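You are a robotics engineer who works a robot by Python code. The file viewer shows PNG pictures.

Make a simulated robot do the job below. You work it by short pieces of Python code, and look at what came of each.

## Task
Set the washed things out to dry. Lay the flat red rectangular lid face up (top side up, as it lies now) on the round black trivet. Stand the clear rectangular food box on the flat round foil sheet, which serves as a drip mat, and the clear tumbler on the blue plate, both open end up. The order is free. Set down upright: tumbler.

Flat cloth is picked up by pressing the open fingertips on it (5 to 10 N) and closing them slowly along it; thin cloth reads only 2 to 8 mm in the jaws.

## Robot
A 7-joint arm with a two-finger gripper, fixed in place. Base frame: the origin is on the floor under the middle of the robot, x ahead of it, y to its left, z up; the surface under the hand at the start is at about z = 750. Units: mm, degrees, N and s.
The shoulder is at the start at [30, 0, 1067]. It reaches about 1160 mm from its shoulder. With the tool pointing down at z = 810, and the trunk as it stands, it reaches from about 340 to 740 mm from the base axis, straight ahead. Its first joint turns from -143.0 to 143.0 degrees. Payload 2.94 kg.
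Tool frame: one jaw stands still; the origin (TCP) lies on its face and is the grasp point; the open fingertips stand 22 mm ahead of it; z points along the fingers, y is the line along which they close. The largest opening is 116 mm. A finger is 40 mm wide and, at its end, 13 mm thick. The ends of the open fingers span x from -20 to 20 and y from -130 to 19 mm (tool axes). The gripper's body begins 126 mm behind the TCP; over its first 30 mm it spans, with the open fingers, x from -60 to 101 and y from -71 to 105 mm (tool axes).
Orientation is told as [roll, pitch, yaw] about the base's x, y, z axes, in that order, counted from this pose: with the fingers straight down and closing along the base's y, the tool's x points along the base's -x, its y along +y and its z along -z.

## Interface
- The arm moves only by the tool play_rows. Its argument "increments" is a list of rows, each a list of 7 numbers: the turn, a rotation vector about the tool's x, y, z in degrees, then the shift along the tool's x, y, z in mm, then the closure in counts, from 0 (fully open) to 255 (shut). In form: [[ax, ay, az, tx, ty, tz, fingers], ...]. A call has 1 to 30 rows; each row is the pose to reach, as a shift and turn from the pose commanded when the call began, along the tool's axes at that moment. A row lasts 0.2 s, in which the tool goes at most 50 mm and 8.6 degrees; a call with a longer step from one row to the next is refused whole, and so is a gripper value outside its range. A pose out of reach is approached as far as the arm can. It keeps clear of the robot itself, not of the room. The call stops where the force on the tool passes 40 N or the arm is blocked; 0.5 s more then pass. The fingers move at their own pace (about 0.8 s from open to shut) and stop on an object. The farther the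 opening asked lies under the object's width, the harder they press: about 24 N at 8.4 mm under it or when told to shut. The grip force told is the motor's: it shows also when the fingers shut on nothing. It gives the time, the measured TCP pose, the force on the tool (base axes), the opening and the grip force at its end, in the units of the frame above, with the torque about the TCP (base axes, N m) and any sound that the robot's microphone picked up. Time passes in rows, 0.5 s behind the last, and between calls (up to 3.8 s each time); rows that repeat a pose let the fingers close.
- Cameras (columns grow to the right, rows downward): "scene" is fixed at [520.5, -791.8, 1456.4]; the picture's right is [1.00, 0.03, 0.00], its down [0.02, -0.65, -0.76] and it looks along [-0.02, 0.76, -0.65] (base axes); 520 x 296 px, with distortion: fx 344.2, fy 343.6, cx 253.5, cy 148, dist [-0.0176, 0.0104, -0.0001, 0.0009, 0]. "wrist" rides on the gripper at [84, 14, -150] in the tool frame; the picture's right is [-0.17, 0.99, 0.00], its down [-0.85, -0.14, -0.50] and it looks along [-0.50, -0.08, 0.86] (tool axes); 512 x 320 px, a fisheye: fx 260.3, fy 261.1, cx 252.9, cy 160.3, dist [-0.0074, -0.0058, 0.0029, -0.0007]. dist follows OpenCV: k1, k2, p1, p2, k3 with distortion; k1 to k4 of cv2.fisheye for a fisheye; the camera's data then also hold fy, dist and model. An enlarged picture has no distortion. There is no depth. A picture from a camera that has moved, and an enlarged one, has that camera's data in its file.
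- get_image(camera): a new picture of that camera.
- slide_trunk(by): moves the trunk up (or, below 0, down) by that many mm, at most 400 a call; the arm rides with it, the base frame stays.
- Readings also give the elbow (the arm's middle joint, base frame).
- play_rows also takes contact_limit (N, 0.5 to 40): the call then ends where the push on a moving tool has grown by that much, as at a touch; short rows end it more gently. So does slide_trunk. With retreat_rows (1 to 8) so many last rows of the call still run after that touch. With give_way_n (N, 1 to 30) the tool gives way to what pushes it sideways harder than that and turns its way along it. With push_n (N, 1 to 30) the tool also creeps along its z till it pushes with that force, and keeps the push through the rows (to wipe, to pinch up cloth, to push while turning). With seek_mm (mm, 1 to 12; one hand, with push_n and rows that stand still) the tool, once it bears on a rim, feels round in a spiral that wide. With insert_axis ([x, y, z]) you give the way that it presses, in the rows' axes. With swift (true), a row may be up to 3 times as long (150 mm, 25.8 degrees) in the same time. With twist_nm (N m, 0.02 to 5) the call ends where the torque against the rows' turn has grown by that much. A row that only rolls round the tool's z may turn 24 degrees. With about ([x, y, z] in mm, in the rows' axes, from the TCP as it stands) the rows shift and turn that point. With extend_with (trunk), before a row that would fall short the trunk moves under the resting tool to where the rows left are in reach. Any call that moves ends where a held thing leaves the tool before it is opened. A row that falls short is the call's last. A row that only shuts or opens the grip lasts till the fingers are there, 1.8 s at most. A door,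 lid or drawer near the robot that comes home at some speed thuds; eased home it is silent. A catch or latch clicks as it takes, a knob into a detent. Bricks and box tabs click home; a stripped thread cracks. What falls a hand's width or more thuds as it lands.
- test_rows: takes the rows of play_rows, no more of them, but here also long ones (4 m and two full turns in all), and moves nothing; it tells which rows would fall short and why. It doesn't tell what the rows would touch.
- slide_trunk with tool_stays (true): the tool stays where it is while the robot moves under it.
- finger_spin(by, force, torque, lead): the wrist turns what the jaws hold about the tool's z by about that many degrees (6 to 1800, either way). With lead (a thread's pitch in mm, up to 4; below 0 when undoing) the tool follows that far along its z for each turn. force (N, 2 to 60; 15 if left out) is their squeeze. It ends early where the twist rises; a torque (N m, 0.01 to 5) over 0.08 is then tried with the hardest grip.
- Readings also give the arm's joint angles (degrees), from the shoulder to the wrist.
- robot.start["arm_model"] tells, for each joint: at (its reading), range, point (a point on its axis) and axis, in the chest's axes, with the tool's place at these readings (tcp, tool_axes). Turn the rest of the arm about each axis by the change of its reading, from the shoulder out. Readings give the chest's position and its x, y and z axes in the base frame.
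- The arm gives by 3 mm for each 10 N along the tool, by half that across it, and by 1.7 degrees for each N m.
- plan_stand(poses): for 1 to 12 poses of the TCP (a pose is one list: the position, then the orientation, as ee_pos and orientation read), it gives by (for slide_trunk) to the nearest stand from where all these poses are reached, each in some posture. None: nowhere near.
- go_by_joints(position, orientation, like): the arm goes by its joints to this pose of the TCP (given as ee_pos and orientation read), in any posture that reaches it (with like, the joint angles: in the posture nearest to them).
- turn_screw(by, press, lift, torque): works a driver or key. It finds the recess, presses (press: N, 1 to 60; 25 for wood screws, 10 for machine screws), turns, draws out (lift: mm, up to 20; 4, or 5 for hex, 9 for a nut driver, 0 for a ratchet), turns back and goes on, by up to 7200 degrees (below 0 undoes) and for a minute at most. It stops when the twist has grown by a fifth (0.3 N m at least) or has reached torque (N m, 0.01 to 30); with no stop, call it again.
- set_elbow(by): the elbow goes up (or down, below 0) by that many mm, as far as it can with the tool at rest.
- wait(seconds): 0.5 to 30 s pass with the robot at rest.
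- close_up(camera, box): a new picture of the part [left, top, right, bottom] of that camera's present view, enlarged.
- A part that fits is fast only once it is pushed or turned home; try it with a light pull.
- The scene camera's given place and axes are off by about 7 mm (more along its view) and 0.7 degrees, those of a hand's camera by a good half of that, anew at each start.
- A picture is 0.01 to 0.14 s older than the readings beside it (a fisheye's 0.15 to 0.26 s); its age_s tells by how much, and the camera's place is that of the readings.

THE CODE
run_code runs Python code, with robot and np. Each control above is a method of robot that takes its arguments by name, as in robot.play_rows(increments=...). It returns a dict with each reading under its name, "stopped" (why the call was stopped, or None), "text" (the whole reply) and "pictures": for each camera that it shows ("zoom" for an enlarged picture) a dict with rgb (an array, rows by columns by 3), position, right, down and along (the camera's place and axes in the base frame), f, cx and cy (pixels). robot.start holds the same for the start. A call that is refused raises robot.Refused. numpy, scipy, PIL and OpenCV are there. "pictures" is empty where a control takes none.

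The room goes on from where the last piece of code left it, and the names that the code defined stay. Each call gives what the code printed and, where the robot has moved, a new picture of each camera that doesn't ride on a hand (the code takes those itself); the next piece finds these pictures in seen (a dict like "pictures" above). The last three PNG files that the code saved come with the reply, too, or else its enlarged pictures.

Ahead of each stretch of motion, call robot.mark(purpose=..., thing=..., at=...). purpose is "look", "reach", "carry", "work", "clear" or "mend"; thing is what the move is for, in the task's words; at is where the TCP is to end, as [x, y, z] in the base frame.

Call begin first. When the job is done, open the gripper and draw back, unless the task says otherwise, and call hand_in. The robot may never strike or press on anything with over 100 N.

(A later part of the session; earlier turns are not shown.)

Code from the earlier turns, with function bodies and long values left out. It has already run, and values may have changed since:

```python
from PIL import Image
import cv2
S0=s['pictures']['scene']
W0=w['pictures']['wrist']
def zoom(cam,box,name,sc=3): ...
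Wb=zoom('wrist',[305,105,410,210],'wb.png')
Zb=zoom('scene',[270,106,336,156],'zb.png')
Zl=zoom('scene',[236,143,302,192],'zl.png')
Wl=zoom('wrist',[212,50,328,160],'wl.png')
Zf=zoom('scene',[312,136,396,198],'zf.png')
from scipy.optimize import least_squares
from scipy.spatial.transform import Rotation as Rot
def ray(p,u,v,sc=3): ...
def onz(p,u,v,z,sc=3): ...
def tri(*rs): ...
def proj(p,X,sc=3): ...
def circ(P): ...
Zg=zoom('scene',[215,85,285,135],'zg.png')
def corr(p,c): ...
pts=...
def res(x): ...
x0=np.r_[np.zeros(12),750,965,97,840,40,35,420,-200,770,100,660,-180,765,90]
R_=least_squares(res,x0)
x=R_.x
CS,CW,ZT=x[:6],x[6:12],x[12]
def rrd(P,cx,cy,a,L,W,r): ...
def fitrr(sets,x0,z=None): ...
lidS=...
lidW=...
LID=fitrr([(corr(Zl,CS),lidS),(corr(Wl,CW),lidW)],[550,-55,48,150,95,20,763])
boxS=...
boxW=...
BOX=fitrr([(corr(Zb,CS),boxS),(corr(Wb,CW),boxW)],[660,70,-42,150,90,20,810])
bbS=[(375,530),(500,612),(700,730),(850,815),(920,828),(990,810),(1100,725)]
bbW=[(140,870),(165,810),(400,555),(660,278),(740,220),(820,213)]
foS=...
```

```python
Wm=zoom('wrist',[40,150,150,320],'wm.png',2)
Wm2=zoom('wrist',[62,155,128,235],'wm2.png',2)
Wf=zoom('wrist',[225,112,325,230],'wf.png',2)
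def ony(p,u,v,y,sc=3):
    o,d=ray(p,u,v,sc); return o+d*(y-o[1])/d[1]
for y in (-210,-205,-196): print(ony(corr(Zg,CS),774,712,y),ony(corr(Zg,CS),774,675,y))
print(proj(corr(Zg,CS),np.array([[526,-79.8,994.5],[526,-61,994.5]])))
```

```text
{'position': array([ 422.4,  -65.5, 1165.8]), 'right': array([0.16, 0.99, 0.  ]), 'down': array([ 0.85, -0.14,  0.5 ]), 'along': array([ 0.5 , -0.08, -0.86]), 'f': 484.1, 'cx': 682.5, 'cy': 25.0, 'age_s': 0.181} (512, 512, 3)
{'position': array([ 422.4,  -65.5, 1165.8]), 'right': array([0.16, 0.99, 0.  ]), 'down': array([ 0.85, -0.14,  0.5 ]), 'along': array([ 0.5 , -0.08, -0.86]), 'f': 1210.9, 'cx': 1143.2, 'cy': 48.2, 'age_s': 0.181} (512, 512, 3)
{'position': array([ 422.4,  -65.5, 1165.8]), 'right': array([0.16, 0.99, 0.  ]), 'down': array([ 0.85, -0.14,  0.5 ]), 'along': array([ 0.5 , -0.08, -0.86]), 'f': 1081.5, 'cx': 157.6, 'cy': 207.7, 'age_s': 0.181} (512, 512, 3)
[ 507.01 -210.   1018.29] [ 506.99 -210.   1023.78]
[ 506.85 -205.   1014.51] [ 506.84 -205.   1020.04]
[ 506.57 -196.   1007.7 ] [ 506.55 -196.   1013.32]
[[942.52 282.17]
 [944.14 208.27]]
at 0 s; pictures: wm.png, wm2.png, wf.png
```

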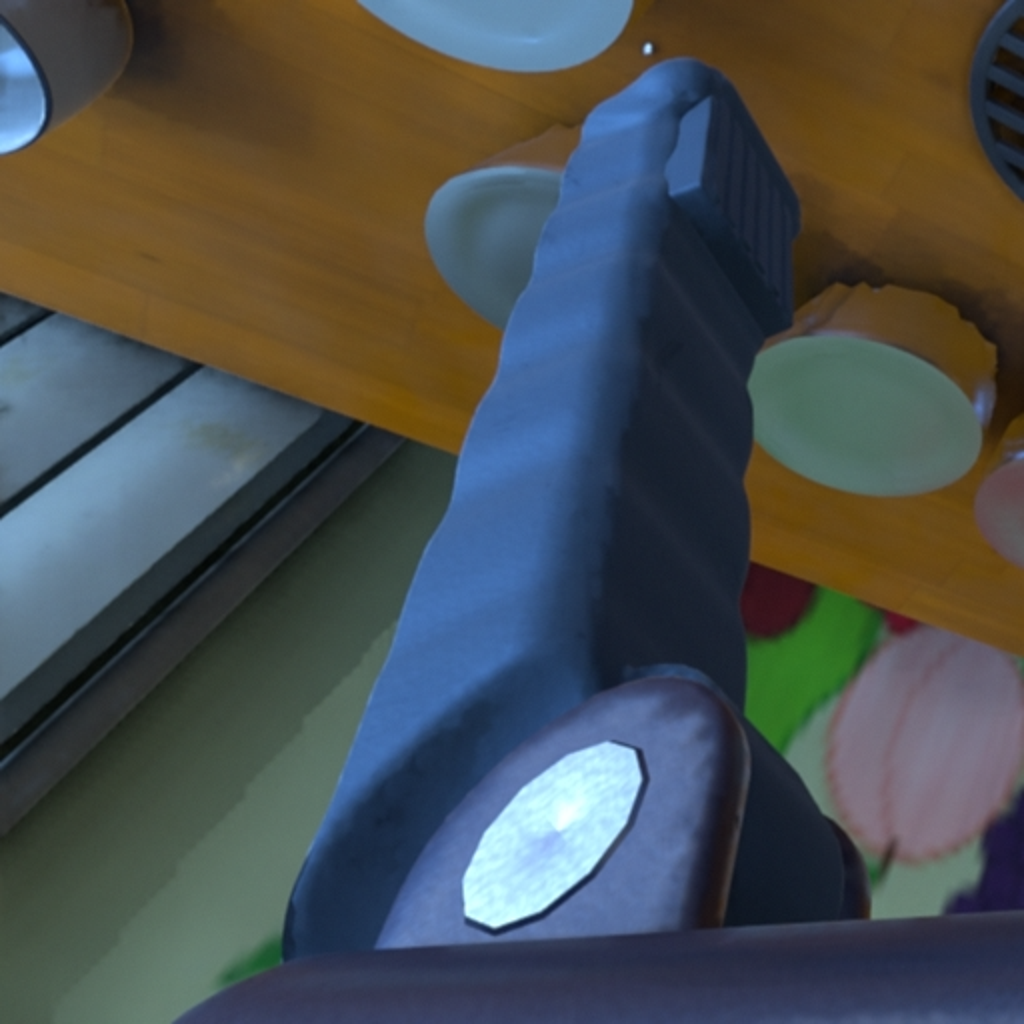

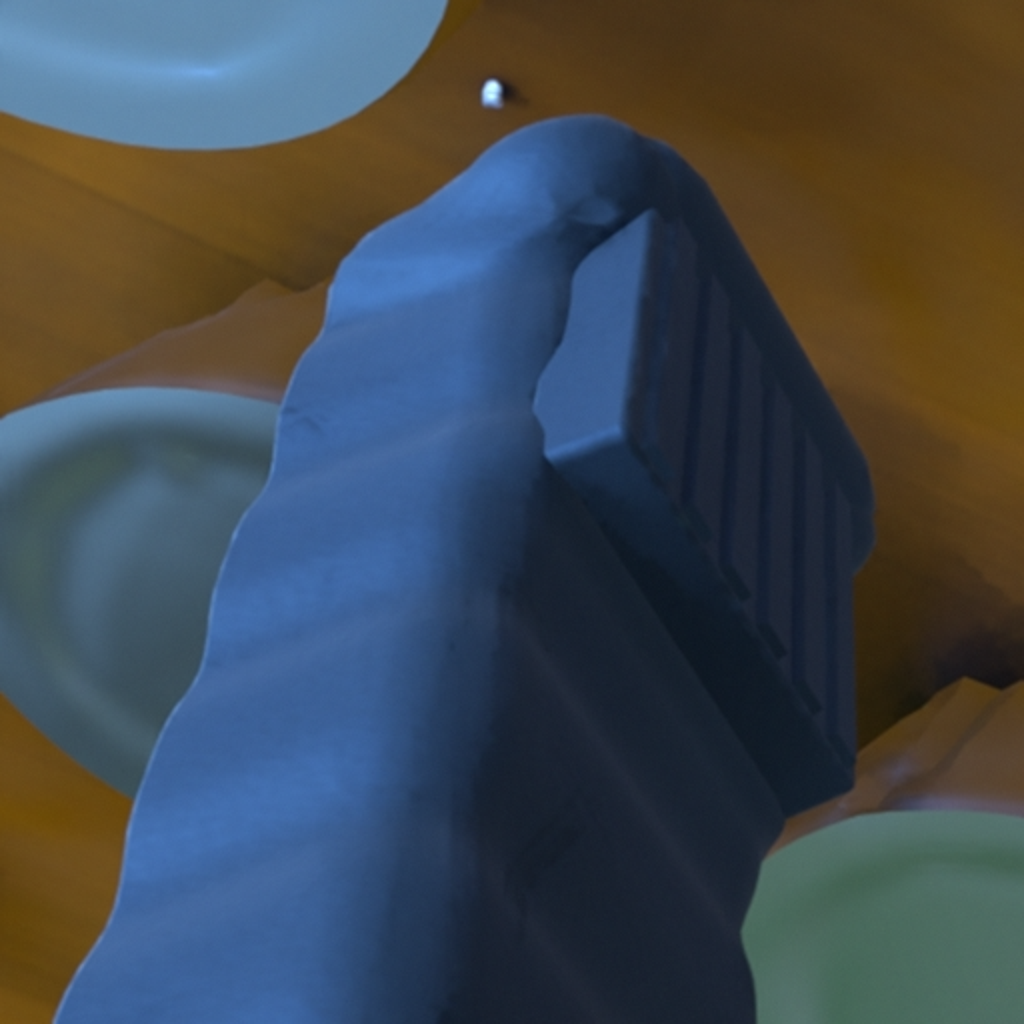

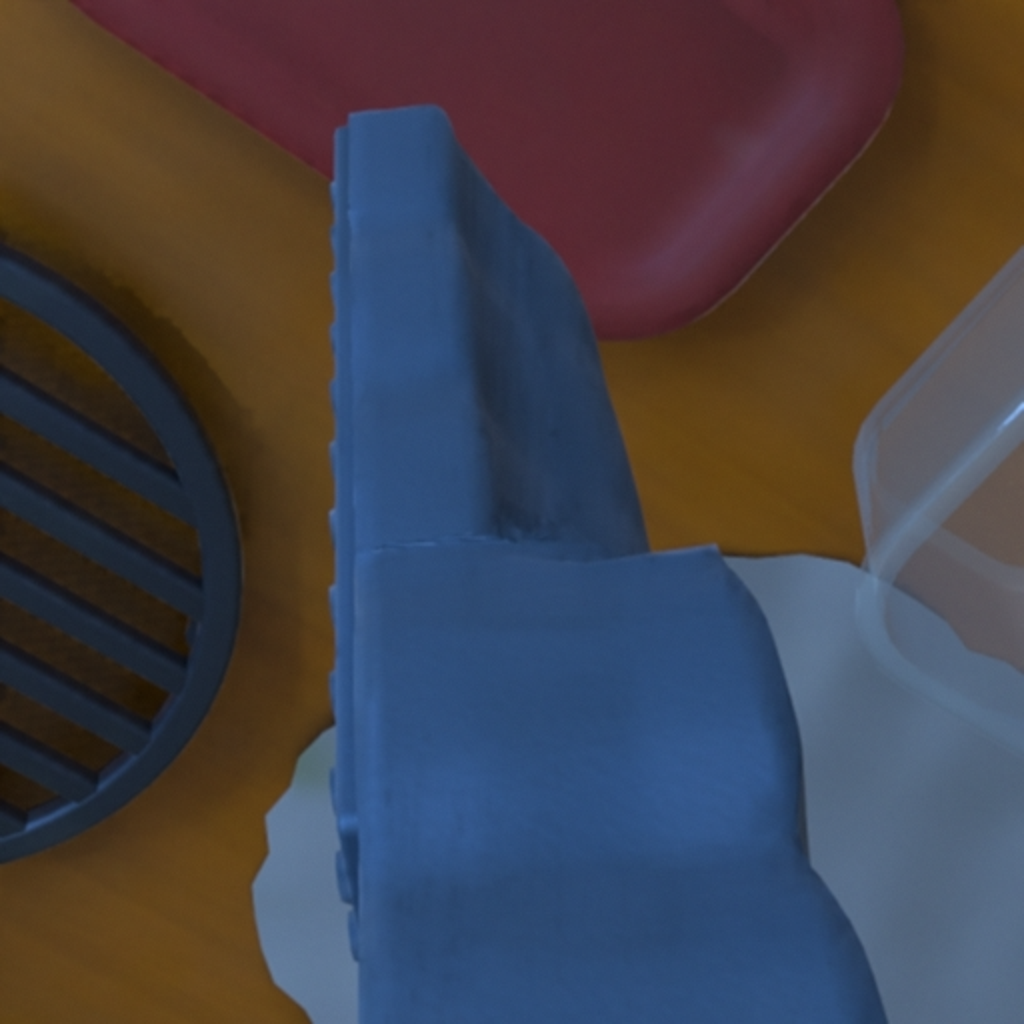

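```python
R0=np.diag([-1.,1,-1])
def Rof(o): return Rot.from_euler('xyz',o,degrees=True).as_matrix()@R0
def Oof(R): return Rot.from_matrix(R@R0).as_euler('xyz',degrees=True)
P_start=np.array(robot.start['ee_pos']);R_start=Rof(robot.start['orientation'])
def toolx(p,u,v,X,sc=2,P=P_start,R=R_start,c=None):
    o,d=ray(corr(p,CW if c is None else c),u,v,sc);o=R.T@(o-P);d=R.T@d
    return o+d*(X-o[0])/d[0]
for c in (CW,np.zeros(6)):
  print('---')
  for n,p,u,v,Xs in [('pad tip near',Wm2,655,210,(15,17,20)),('pad root near',Wm2,625,435,(15,17,20)),('pad root far',Wm2,855,785,(-15,-17,-20)),('pad tip far',Wm2,850,505,(-15,-17,-20)),('tip near',Wm2,590,115,(15,18)),('tip far',Wm2,873,500,(-15,-18)),('pivot',Wm,555,835,(22,26,30)),
    ('fix tip in',Wf,350,113,(20,)),('fix tip out',Wf,440,106,(20,)),('fix pad',Wf,336,128,(17,20)),('fix pad root',Wf,340,820,(17,20)),('step',Wf,355,552,(20,)),('step out',Wf,716,546,(20,))]:
    print(n,*[toolx(p,u,v,X,c=c) for X in Xs])
```

```text
---
pad tip near [  15.   -112.12   -9.22] [  17.   -108.52  -13.23] [  20.   -103.12  -19.24]
pad root near [ 15.   -96.13 -37.55] [ 17.   -92.98 -40.74] [ 20.   -88.26 -45.54]
pad root far [-15.   -97.45 -35.86] [-17.   -99.68 -33.59] [ -20.   -103.02  -30.19]
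pad tip far [ -15.   -115.28   -4.18] [ -17.   -117.86   -1.28] [ -20.   -121.74    3.08]
tip near [  15.   -128.47    8.3 ] [  18.   -122.37    1.54]
tip far [ -15.   -113.52   -3.94] [ -18.   -117.35    0.43]
pivot [  22.    -47.98 -121.71] [  26.    -44.05 -123.47] [  30.    -40.12 -125.22]
fix tip in [20.    5.31 12.61]
fix tip out [20.   12.51 11.12]
fix pad [17.    3.71 17.31] [20.    4.16  9.95]
fix pad root [ 17.     3.39 -69.06] [ 20.     3.86 -72.6 ]
step [ 20.     4.85 -50.64]
step out [ 20.    23.9  -54.82]
---
pad tip near [  15.   -107.31  -13.42] [  17.   -103.75  -17.4 ] [ 20.   -98.41 -23.37]
pad root near [ 15.   -92.   -40.77] [ 17.   -88.89 -43.95] [ 20.   -84.23 -48.72]
pad root far [-15.   -94.19 -38.19] [-17.   -96.39 -35.92] [-20.   -99.7  -32.53]
pad tip far [ -15.   -111.44   -7.26] [ -17.   -114.     -4.37] [ -20.   -117.84   -0.03]
tip near [  15.   -122.97    3.44] [  18.   -116.94   -3.27]
tip far [ -15.   -109.73   -7.02] [ -18.   -113.51   -2.68]
pivot [  22.    -45.55 -122.52] [  26.    -41.65 -124.28] [  30.    -37.75 -126.03]
fix tip in [20.    6.53  7.71]
fix tip out [20.   13.51  6.3 ]
fix pad [17.    4.98 12.46] [20.    5.41  5.14]
fix pad root [ 17.     4.45 -71.31] [ 20.     4.89 -74.84]
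step [ 20.     5.92 -53.53]
step out [ 20.    24.44 -57.56]
at 0 s; pictures: none, as the robot has not moved
```

```python
def res2(x):
    cw=x[6:12]
    return np.r_[res(x),toolx(Wf,336,128,15,c=cw)[1]/.7,toolx(Wf,340,820,17,c=cw)[1]/.7]
R_=least_squares(res2,x);x=R_.x
print(x[:6],x[6:12],x[12],'\n',x[13:18],x[18:22],x[22:],R_.fun[-3:])
CS,CW,ZT=x[:6],x[6:12],x[12]
LID=fitrr([(corr(Zl,CS),lidS),(corr(Wl,CW),lidW)],[550,-55,48,150,95,20,763]);print('lid',LID)
BOX=fitrr([(corr(Zb,CS),boxS),(corr(Wb,CW),boxW)],[660,70,-42,150,90,20,810]);print('box',BOX)
print('foil',circ([onz(corr(Zf,CS),*q,ZT+1) for q in foS]))
ps=lambda *P: robot.plan_stand(poses=[list(map(float,p)) for p in P])['by']
print('tumbler',[(p,ps([960,133,815,0,p,5])) for p in (-40,-42,-44,-46,-48,-50,-55)])
print('foil',[(p,ps([818,8,800,0,p,-3])) for p in (0,-5,-10,-15,-20,-25,-30)])
print('foil yaw-40',[(p,ps([845,-2,800,0,p,-40])) for p in (0,-10,-15,-20,-25,-30,-35)])
for yaw in (-110,-90,-70,-50,-30,0,20,40):
    c=np.array([431,-245])+38*np.array([-np.sin(np.radians(yaw)),np.cos(np.radians(yaw))])
    print('plate',yaw,[(ps([*c,822,0,p,yaw]),ps([*c,822,0,p,yaw],[960,133,815,0,p,5])) for p in (-46,-50,-55,-60)])
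```

```text
[ 4.55 -0.81  0.51 -0.24  0.54 -0.21] [-3.76 -1.04 -0.16  0.07 -0.27  0.04] 750.4734744471108 
 [961.64  89.94 841.44  39.57  34.62] [ 431.25 -247.6   766.49  100.36] [ 672.75 -221.37  764.57   89.8 ] [-0.03  0.14  0.23]
lid (array([561.03, -63.15,  44.61, 170.8 ,  98.79,  30.6 , 761.21]), np.float64(0.9802151685775691))
box (array([662.28,  73.24, -43.69, 164.16,  93.88,  27.38, 806.52]), np.float64(1.8114952482623075))
foil (array([814.3 , -42.03, 104.95]), np.float64(12.7))
tumbler [(-40, None), (-42, None), (-44, -100.0), (-46, -100.0), (-48, -100.0), (-50, -100.0), (-55, 0.0)]
foil [(0, None), (-5, None), (-10, None), (-15, 0.0), (-20, 0.0), (-25, 0.0), (-30, 0.0)]
foil yaw-40 [(0, None), (-10, None), (-15, None), (-20, None), (-25, 0.0), (-30, 0.0), (-35, 0.0)]
plate -110 [(0.0, -100.0), (0.0, -100.0), (0.0, 0.0), (0.0, 0.0)]
plate -90 [(0.0, -100.0), (0.0, -100.0), (0.0, 0.0), (0.0, 0.0)]
plate -70 [(0.0, -100.0), (0.0, -100.0), (0.0, 0.0), (0.0, 0.0)]
plate -50 [(100.0, None), (100.0, None), (0.0, 0.0), (0.0, 0.0)]
plate -30 [(100.0, None), (100.0, None), (100.0, None), (100.0, None)]
plate 0 [(100.0, None), (100.0, None), (100.0, None), (0.0, 0.0)]
plate 20 [(0.0, -100.0), (0.0, -100.0), (0.0, 0.0), (0.0, 0.0)]
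plate 40 [(0.0, -100.0), (0.0, -100.0), (0.0, 0.0), (0.0, 0.0)]
at 0 s; pictures: scene
```

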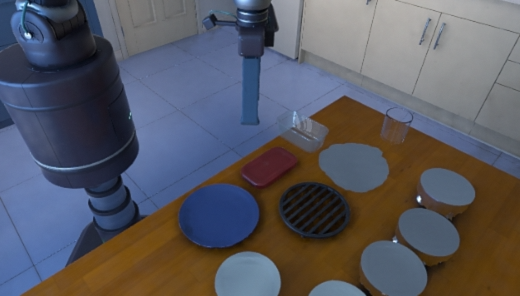

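```python
def tray(p,c,u,v,sc,P=P_start,R=R_start):
    o,d=ray(corr(p,c),u,v,sc);return R.T@(o-P),R.T@d
rs=[tray(Wm2,CW,*q,2) for q in [(490,150),(530,125),(590,115),(700,180),(780,315),(860,455),(873,520),(860,565)]]
rs2=[tray(Zg,CS,*q,3) for q in [(598,650),(610,690),(640,708),(774,712),(910,713),(940,690),(950,650)]]
def capd(o,d,y,z,h):
    X=np.stack([np.linspace(-h,h,200),np.full(200,y),np.full(200,z)],1)
    return np.linalg.norm(np.cross(X-o,d),axis=1).min()
for RS in (rs,rs+rs2):
    r=least_squares(lambda q:[capd(o,d,q[0],q[1],q[2])-q[3] for o,d in RS],[-123,2,14,6.5],diff_step=1e-3);print(r.x,r.fun)
for n,p,u,v,Xs in [('pad tip near',Wm2,655,210,(14,15)),('pad root near',Wm2,625,435,(14,15)),('pad root far',Wm2,855,785,(-14,-15)),('pad tip far',Wm2,850,505,(-14,-15)),('pivot',Wm,555,835,(22,26,30)),
    ('fix tip in',Wf,350,113,(15,16,17)),('fix tip out',Wf,440,106,(15,16)),('fix pad',Wf,336,128,(14,15))]:
    print(n,*[toolx(p,u,v,X) for X in Xs])
# lid height from the side wall in the scene picture
for top,bot in [((513,757),(515,805)),((297,585),(296,638)),((640,766),(635,831))]:
    b=onz(corr(Zl,CS),*bot,ZT);print(b,ony(corr(Zl,CS),*top,b[1]))
print('lid bottom',rrd([onz(corr(Zl,CS),*q,ZT) for q in [(780,783),(1000,625),(1240,450),(630,831)]]+[onz(corr(Wl,CW),*q,ZT) for q in [(500,229),(620,262),(900,478),(1200,708)]],*LID[0][:6]))
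```

```text
[-123.63   -5.84   13.58    7.3 ] [-0.06  0.02  0.05  0.03  0.09 -0.02 -0.27  0.17]
[-124.54   -4.62   13.69    7.32] [-0.54 -0.57 -0.54 -0.1  -0.04 -0.15 -0.03  0.64 -0.54 -0.03 -0.   -0.03  0.51  0.76  0.66]
pad tip near [  14.   -117.27   -6.94] [  15.   -115.46   -8.94]
pad root near [  14.   -100.99  -35.68] [ 15.   -99.42 -37.28]
pad root far [-14.   -99.63 -36.74] [ -15.   -100.75  -35.61]
pad tip far [ -14.   -117.33   -5.37] [ -15.   -118.62   -3.92]
pivot [  22.    -51.15 -121.44] [  26.    -47.22 -123.19] [  30.    -43.28 -124.95]
fix tip in [15.    1.34 25.37] [16.    1.47 22.87] [17.    1.61 20.38]
fix tip out [15.    9.08 23.76] [16.    9.11 21.29]
fix pad [14.   -0.05 24.96] [15.   0.1 22.5]
[ 517.97 -144.07  750.47] [ 517.55 -144.07  761.19]
[ 482.73 -109.78  750.47] [ 483.03 -109.78  762.35]
[ 536.39 -148.82  750.47] [ 536.81 -148.82  764.99]
lid bottom [ 2.33  2.14  1.5   3.23  0.38 -0.19 -0.51 -0.3 ]
at 0 s; pictures: none, as the robot has not moved
```

```python
from scipy.spatial.transform import Slerp
cur={'P':P_start.copy(),'R':R_start.copy(),'g':0}
def row(P,R,g):
    return [*map(float,Rot.from_matrix(cur['R'].T@R).as_rotvec(degrees=True)),*map(float,cur['R'].T@(np.array(P)-cur['P'])),float(round(g))]
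def tcp(G,o,gt): return np.array(G,float)-Rof(o)@np.array(gt,float)
UP=np.array([0,0,1.])
oL=[6,0,44.6]; gL=[0,-50.5,6]
pL=tcp([561.7,-63.9,762],oL,gL); pV=tcp([672.8,-221.4,777],oL,gL)
gB=[0,-46.5,-10]
def seq(pb,yf,yp,pt=-55,yt=5):
    oB=[8,pb,-43.7];oF=[8,pb,yf];oT=[6,pt,yt];oP=[6,pt,yp];gT=[0,-38.5,4]
    pB=tcp([662.3,73.2,805],oB,gB);pF=tcp([814.3,-42,806],oF,gB);pT=tcp([961.6,90,811],oT,gT);pP=tcp([431.3,-247.6,816],oP,gT)
    return [(pL+45*UP,oL),(pL,oL),(pL+60*UP,oL),(pV+45*UP,oL),(pV,oL),(pV+100*UP,oL),(pB+80*UP,oB),(pB,oB),(pB+40*UP,oB),(pF+40*UP,oF),(pF-4*UP,oF),(pF+90*UP,oF),(pT+[-30,0,80],oT),(pT,oT),(pT+[-10,0,100],oT),(pP+90*UP,oP),(pP-5*UP,oP),(pP+110*UP,oP)]
for a in [(-20,-10,-70),(-20,-10,30),(-20,-10,-90),(-20,-10,40,-58)]:
    r=robot.test_rows(increments=[row(P,Rof(o),0) for P,o in seq(*a)]);print(a,r['text'],'\n')
print(r.keys())
```

```text
(-20, -10, -70) every row is in reach 

(-20, -10, 30) every row is in reach 

(-20, -10, -90) every row is in reach 

(-20, -10, 40, -58) every row is in reach 

dict_keys(['stopped', 'text', 'every row is in reach', 'pictures'])
at 0 s; pictures: scene
```

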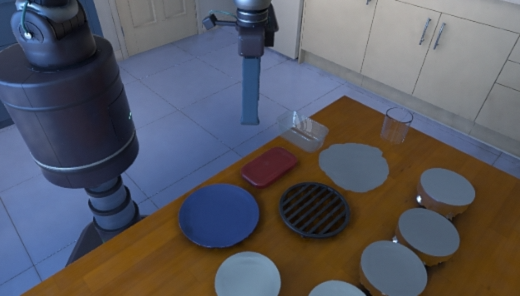

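```python
from scipy.ndimage import gaussian_filter1d
def plan(wps,v=42,w=7.5,blend=25,nmin=2):
    # wps: (P,o,g); rounded corners, eased speed
    Ps=[cur['P']]+[np.array(a[0],float) for a in wps];Rs=Rot.from_matrix([cur['R']]+[Rof(a[1]) for a in wps]);gs=[cur['g']]+[a[2] for a in wps]
    seg=[max(np.linalg.norm(Ps[i+1]-Ps[i])/v,np.degrees((Rs[i].inv()*Rs[i+1]).magnitude())/w,1e-3) for i in range(len(wps))]
    s=np.r_[0,np.cumsum(seg)];t=np.linspace(0,s[-1],600)
    Os=np.array([Oof(cur['R'])]+[a[1] for a in wps],float)
    D=np.stack([np.interp(t,s,c) for c in np.c_[np.array(Ps),Os].T],1)
    if len(wps)>1 and blend:
        sg=blend/v/(t[1])/2
        E=np.r_[2*D[0]-D[:0:-1],D,2*D[-1]-D[-2::-1]];D=gaussian_filter1d(E,sg,axis=0,mode='nearest')[599:1199]
    n=max(nmin,int(np.ceil(s[-1]+2)))
    sp=np.minimum(1,np.minimum(np.arange(1,n+1),np.arange(n,0,-1))/3.);u=np.cumsum(sp)/sp.sum()*s[-1]
    out=[]
    for a in u:
        d=np.array([np.interp(a,t,c) for c in D.T]);out.append((d[:3],Rof(d[3:]),np.interp(a,s,gs)))
    out[-1]=(Ps[-1],Rof(wps[-1][1]),gs[-1])
    return out
def play(poses,**k):
    global last
    r=robot.play_rows(increments=[row(*p) for p in poses],**k);last=r
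    print(r['text'])
    cur['g']=poses[-1][2]
    if r['stopped'] or np.linalg.norm(np.array(r['ee_pos'])-poses[-1][0])>4: cur['P']=np.array(r['ee_pos'],float);cur['R']=Rof(r['orientation']);print('(resynced)')
    else: cur['P'],cur['R']=np.array(poses[-1][0]),poses[-1][1]
    return r
def zoom(cam,box,name,sc=3):
    p=robot.close_up(camera=cam,box=[int(b) for b in box])['pictures']['zoom']
    im=Image.fromarray(p['rgb']); im.resize((im.width*sc,im.height*sc),Image.BICUBIC).save(name); return p
def wimg(name='w.png',cam='wrist'):
    p=robot.get_image(camera=cam)['pictures'][cam];im=Image.fromarray(p['rgb']); im.resize((im.width*3,im.height*3),Image.BICUBIC).save(name); return p
def ydir(yaw): return np.array([-np.sin(np.radians(yaw)),np.cos(np.radians(yaw)),0])
def rrpts(cx,cy,a,L,W,r,z):
    P=[]
    for sx,sy,a0 in ((1,1,0),(-1,1,90),(-1,-1,180),(1,-1,270)):
        for t in np.radians(np.linspace(a0,a0+90,8)): P.append([sx*(L/2-r)+r*np.cos(t),sy*(W/2-r)+r*np.sin(t)])
    P=np.array(P+P[:1]);Q=[]
    for p,q in zip(P[:-1],P[1:]): Q+=list(np.linspace(p,q,max(2,int(np.linalg.norm(p-q)/6)+1))[:-1])
    Q=np.array(Q);c,s=np.cos(np.radians(a)),np.sin(np.radians(a))
    return np.stack([cx+c*Q[:,0]-s*Q[:,1],cy+s*Q[:,0]+c*Q[:,1],np.full(len(Q),z)],1)
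def cpts(cx,cy,r,z):
    t=np.linspace(0,2*np.pi,48,endpoint=False);return np.stack([cx+r*np.cos(t),cy+r*np.sin(t),np.full(48,z)],1)
def over(p,c,sets,name,sc=3):
    im=Image.fromarray(p['rgb']);im=np.array(im.resize((im.width*sc,im.height*sc),Image.BICUBIC))
    for X,col in zip(sets,[(0,255,0),(255,255,0),(0,255,255),(255,0,255)]*3):
        for u,v in proj(corr(p,c),X,sc):
            if abs(u)<1e4 and abs(v)<1e4: cv2.circle(im,(int(round(u)),int(round(v))),2,col,-1)
    Image.fromarray(im).save(name)
hov=pL+6*ydir(44.6)+40*UP
robot.mark(purpose='reach',thing='red lid',at=list(map(float,pL)))
play(plan([(hov+60*UP,oL,0),(hov,oL,0)],blend=60))
W1=wimg()
over(W1,CW,[rrpts(*LID[0]),cpts(672.75,-221.37,89.8,764.6),cpts(431.25,-247.6,100.4,766.5),rrpts(*BOX[0])],'w.png')
Z1=zoom('scene',[225,120,315,195],'z1.png')
```

```text
time: 3.1
ee_pos: [521.6, -26.1, 811.3]
orientation: [6.2, 0.1, 44.6]
force: [0.7, -0.8, 0.1]
torque: [0.02, -0.02, 0.0]
finger_gap: 116.0
finger_force: 0.1
joint angles: [-5.4, 19.3, 12.7, 23.1, -18.6, 11.3, -44.5]
elbow: [444.7, -59.5, 1322.3]
joints allow a turn about the tool's z of: [240.0, -130.0]
trunk travel left (down, up): [-246.0, 244.0]
chest position: [2.8, -0.8, 1152.5]
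chest axes: [[1.0, 0.0, -0.002], [0.0, 1.0, 0.0002], [0.002, -0.0002, 1.0]]
at 3 s; pictures: scene, w.png, z1.png
```

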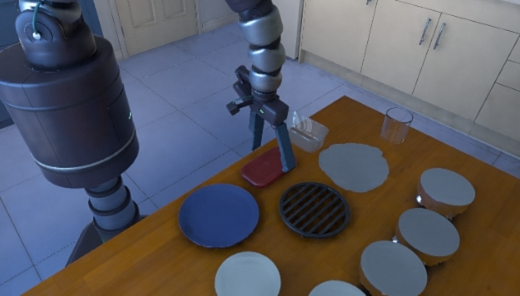

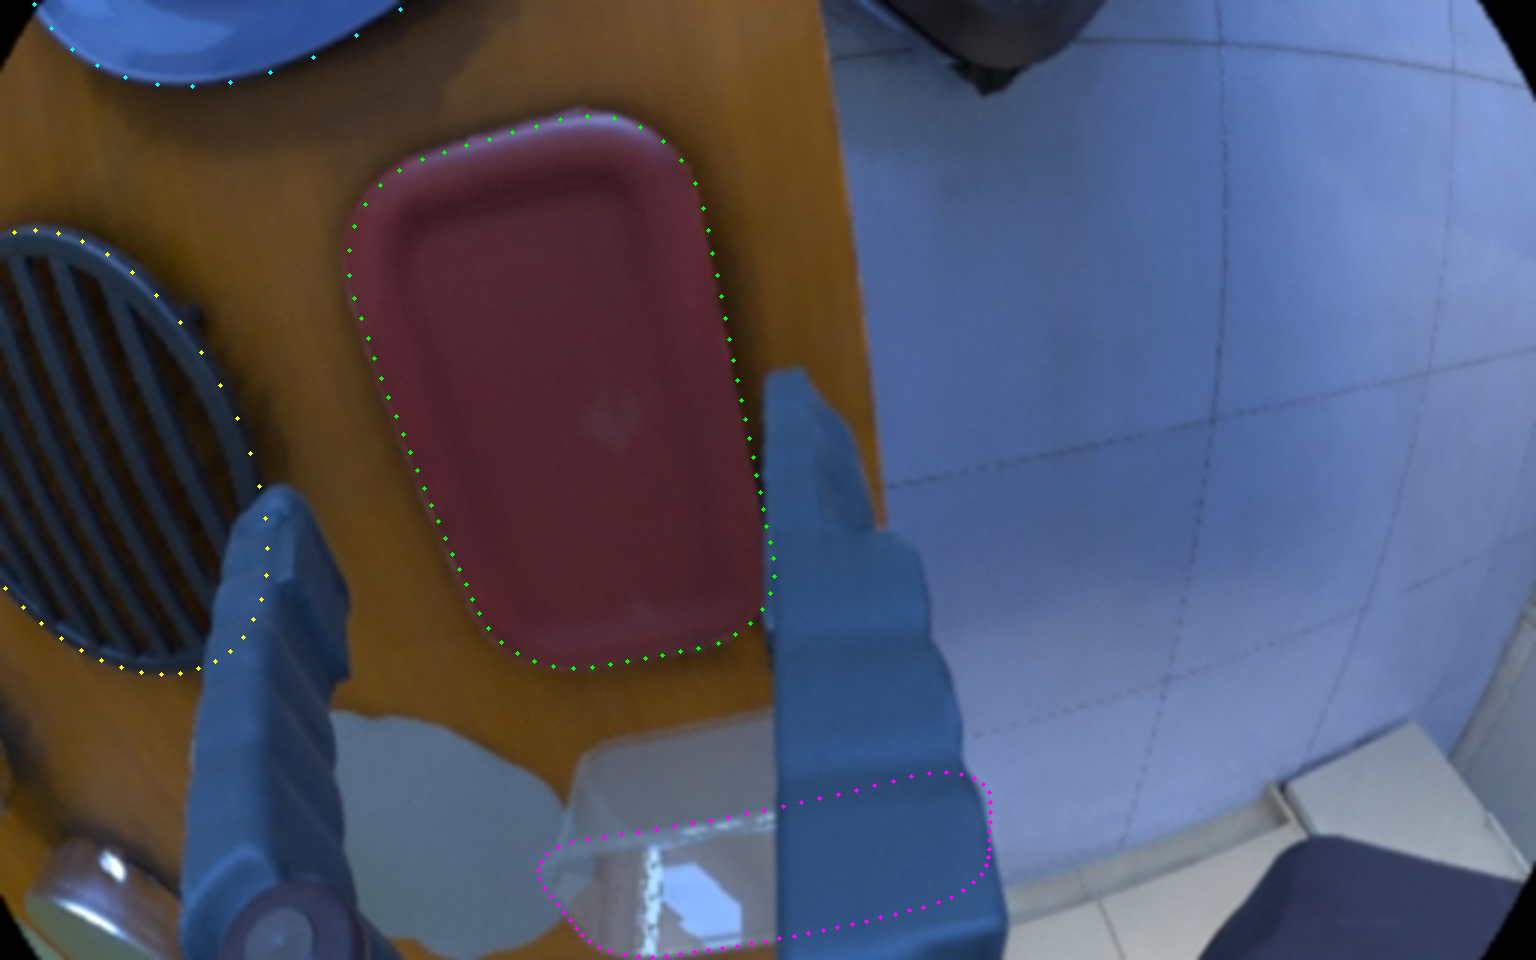

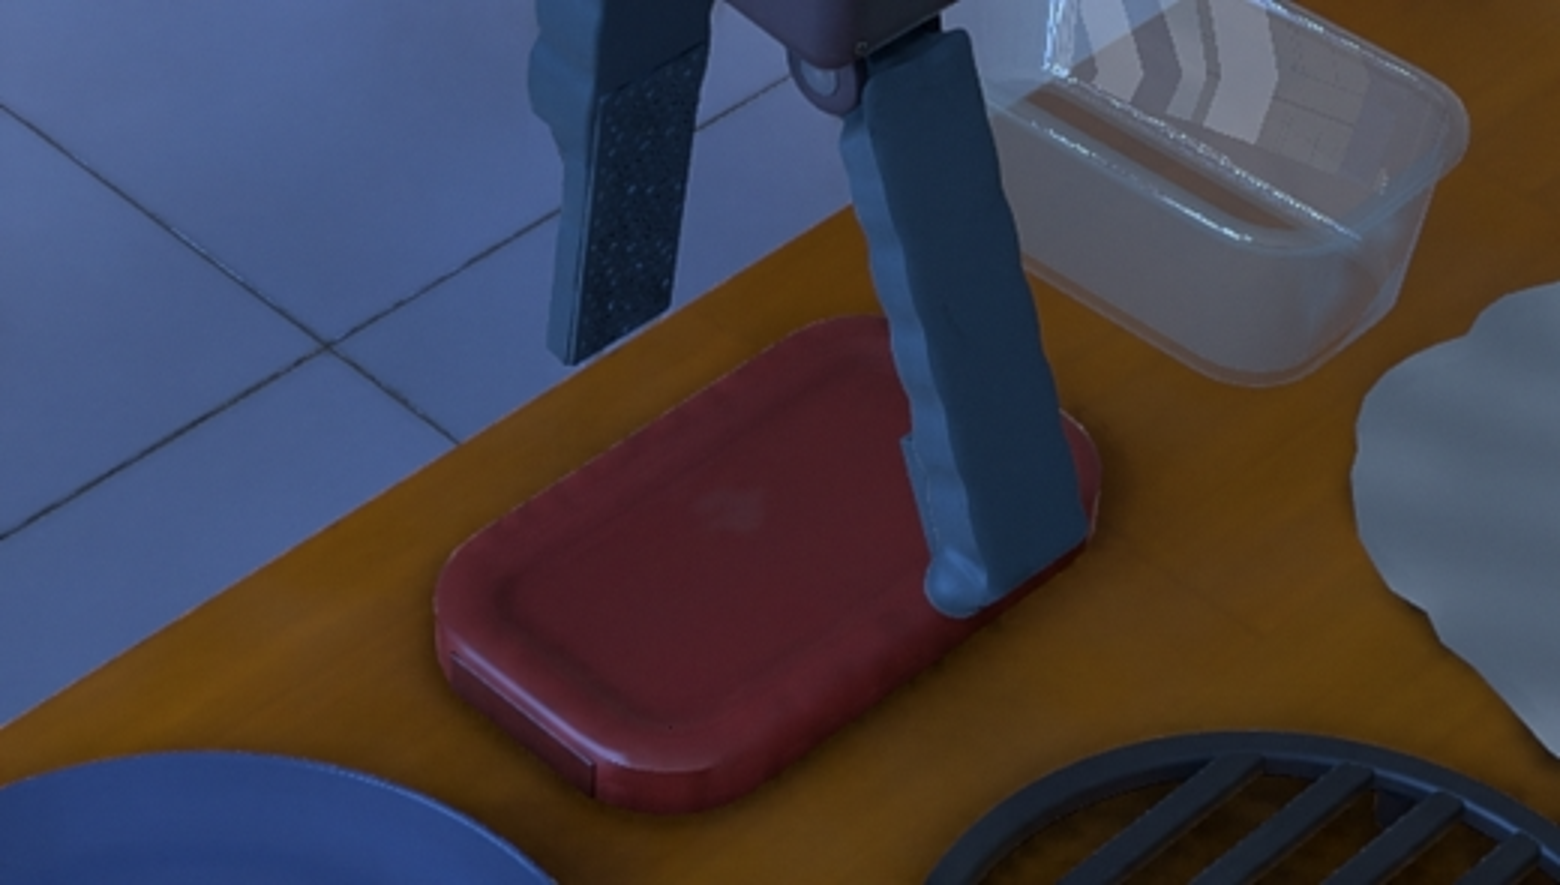

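```python
print(cur['P']);r=robot.get_image(camera='wrist');print(r['text'], r['pictures']['wrist']['position'])
P1=np.array(last['ee_pos']);R1=Rof(last['orientation']);print(P1+R1@[84,14,-150], P_start+R_start@[84,14,-150])
print(proj(corr(Z1,CS),np.array([P1+R1@q for q in ([15,0,22],[-15,0,22],[13.7,-124.5,-4.6],[24,-47,-123])])))
Wl1=zoom('wrist',[105,28,275,230],'wl1.png')
```

```text
[522.66 -24.31 813.25]
taken [463.3 -85.7 962.3]
[463.58 -86.52 962.08] [ 421.74  -65.8  1166.35]
[[571.81 364.52]
 [658.62 311.4 ]
 [953.04 587.99]
 [743.19  41.39]]
at 3 s; pictures: wl1.png
```

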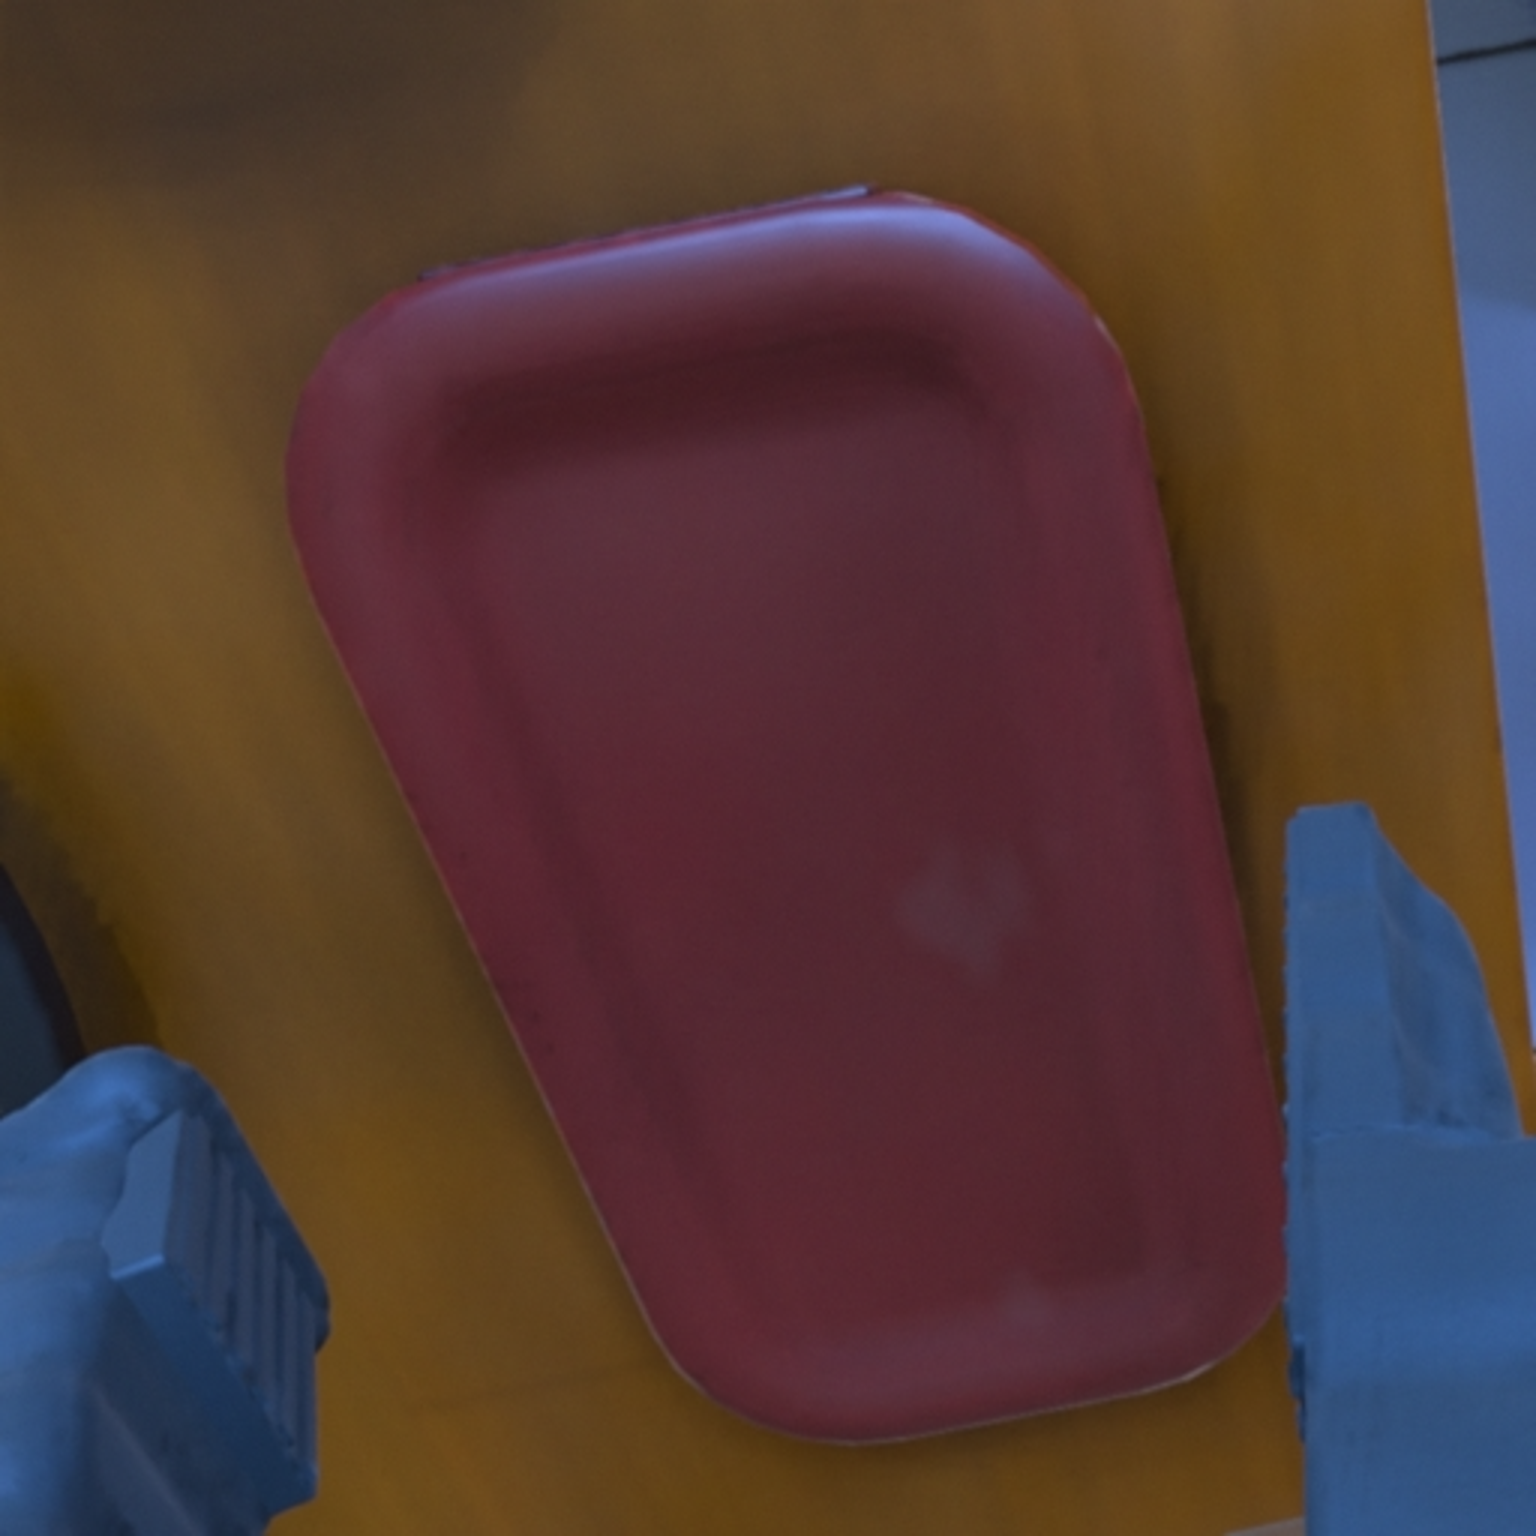

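```python
lidW1=[(287,470),(320,365),(390,298),(600,245),(800,205),(960,208),(1060,275),(1130,385),(1190,670),(1250,970),(1240,1345),(1150,1390),(1000,1420),(860,1443),(750,1420),(665,1350),(560,1130),(440,880),(320,625)]
LID=fitrr([(corr(Zl,CS),lidS),(corr(Wl,CW),lidW),(corr(Wl1,CW),lidW1)],LID[0]);print('lid',LID)
print(fitrr([(corr(Wl,CW),lidW),(corr(Wl1,CW),lidW1)],LID[0]))
print(tri(ray(corr(Zl,CS),297,585),ray(corr(Wl,CW),327,313),ray(corr(Wl1,CW),866,188)))
print(tri(ray(corr(Zl,CS),513,757),ray(corr(Wl,CW),117,637),ray(corr(Wl1,CW),420,275)))
# table edge seen by both cameras
n=ydir(44.6)
for z in (747,750,753): print(z,[round(onz(corr(Wl1,CW),*q,z)@n,1) for q in [(1428,10),(1470,430),(1520,950)]],[round(onz(corr(Zl,CS),*q,z)@n,1) for q in [(0,457),(305,265),(738,0)]])
```

```text
lid (array([561.22, -63.53,  44.46, 171.17,  99.01,  30.59, 761.77]), np.float64(1.424778297803794))
(array([560.24, -63.48,  44.59, 169.69,  98.06,  30.03, 764.45]), np.float64(1.1262146978131895))
(array([ 482.79, -106.32,  758.82]), [0.0, 0.1, 0.1])
(array([ 517.42, -141.34,  758.27]), [0.1, 0.4, 0.4])
747 [np.float64(-348.9), np.float64(-349.1), np.float64(-349.8)] [np.float64(-351.4), np.float64(-350.6), np.float64(-350.9)]
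750 [np.float64(-349.5), np.float64(-349.7), np.float64(-350.4)] [np.float64(-353.8), np.float64(-353.1), np.float64(-353.4)]
753 [np.float64(-350.1), np.float64(-350.3), np.float64(-350.9)] [np.float64(-356.3), np.float64(-355.5), np.float64(-355.8)]
at 3 s; pictures: none, as the robot has not moved
```

```python
cur['P']=np.array([521.5,-25.7,811.4])
pL=tcp([561.2,-63.8,760],oL,gL);print(pL)
play(plan([(pL+4*ydir(44.6),oL,0)],v=8),contact_limit=3)
Z2=zoom('scene',[232,135,308,195],'z2.png')
```

```text
[526.38 -28.49 771.25]
time: 5.5
ee_pos: [522.9, -24.0, 773.6]
orientation: [6.2, 0.1, 44.6]
force: [0.7, 0.8, -0.1]
torque: [0.0, -0.01, 0.0]
finger_gap: 116.0
finger_force: 0.0
joint angles: [-7.2, 21.2, 13.8, 22.4, -17.9, 10.4, -46.0]
elbow: [454.4, -57.2, 1286.9]
joints allow a turn about the tool's z of: [240.0, -130.0]
trunk travel left (down, up): [-246.0, 244.0]
chest position: [2.9, -0.7, 1152.5]
chest axes: [[1.0, 0.0, -0.0021], [0.0, 1.0, 0.0002], [0.0021, -0.0002, 1.0]]
at 5 s; pictures: scene, z2.png
```

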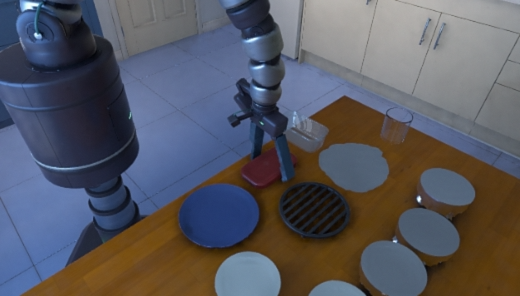

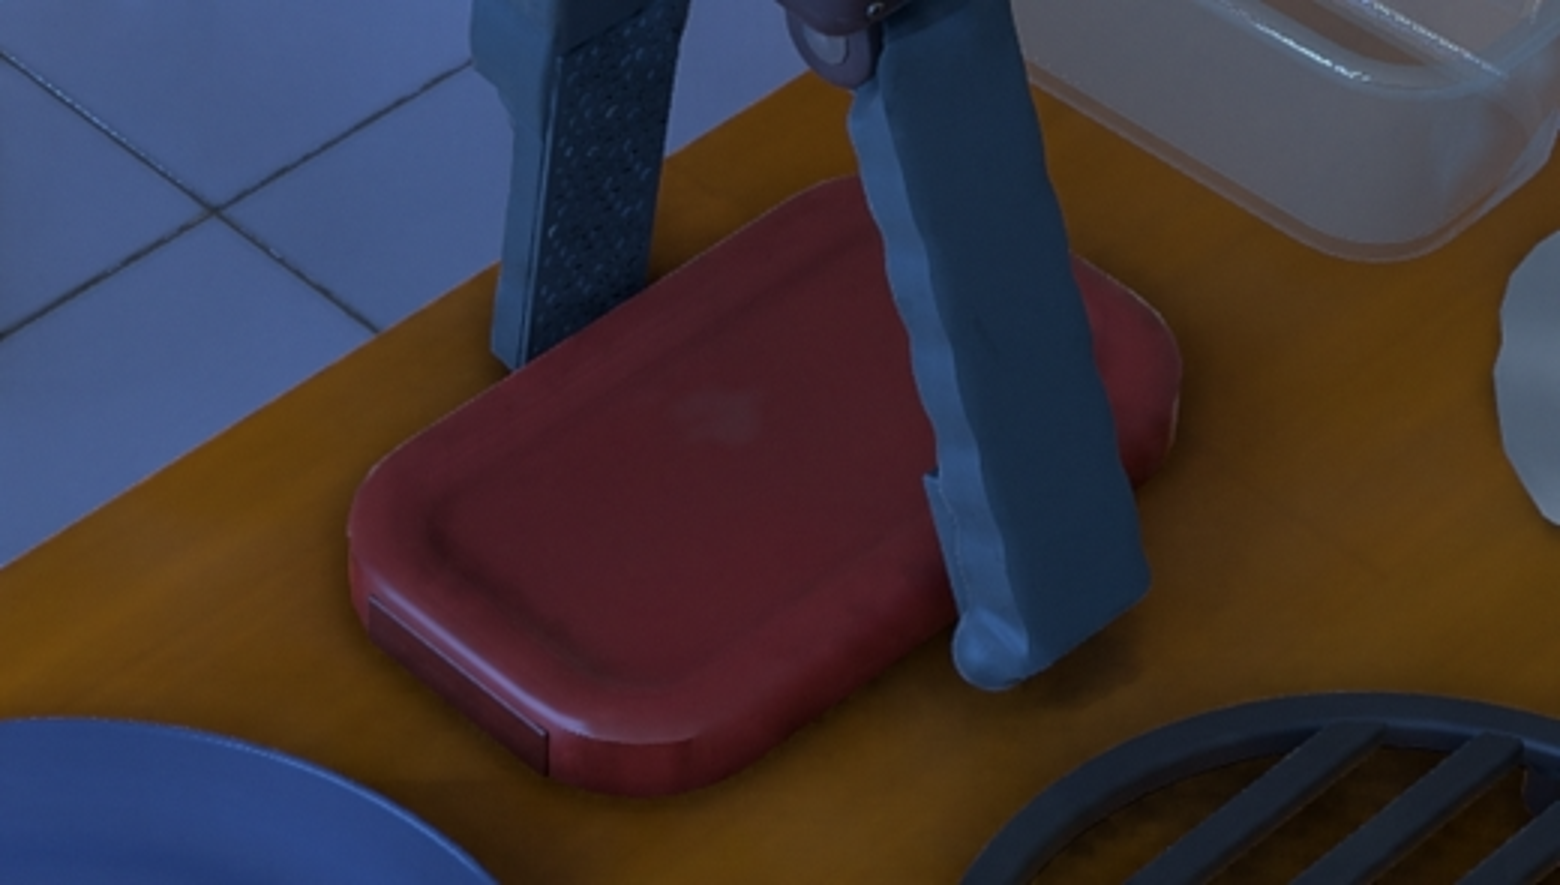

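```python
cur['P']=cur['P']+np.array([522.66,-24.31,813.25])-[521.5,-25.7,811.4];print(cur['P'])
pg=np.array([526.9,-28.3,771.7]);RL=Rof(oL)
play([((cur['P']+pg)/2,RL,15),(pg,RL,32),(pg,RL,50),(pg,RL,72)])
Z2=zoom('scene',[232,135,308,195],'z2.png');W2=wimg()
```

```text
[524.73 -24.25 773.1 ]
time: 7.0
ee_pos: [525.4, -28.4, 773.2]
orientation: [6.2, 0.2, 44.6]
force: [-0.4, -0.3, 1.6]
mean force: [0.26, 0.3, 1.11]
torque: [-0.07, -0.05, -0.04]
finger_gap: 97.3
finger_force: 22.9
joint angles: [-7.3, 21.3, 14.2, 22.1, -17.9, 10.6, -46.9]
elbow: [458.1, -62.0, 1283.1]
joints allow a turn about the tool's z of: [240.0, -120.0]
trunk travel left (down, up): [-246.0, 244.0]
chest position: [2.8, -0.7, 1152.6]
chest axes: [[1.0, 0.0, -0.002], [0.0, 1.0, 0.0002], [0.002, -0.0002, 1.0]]
at 7 s; pictures: scene, z2.png, w.png
```

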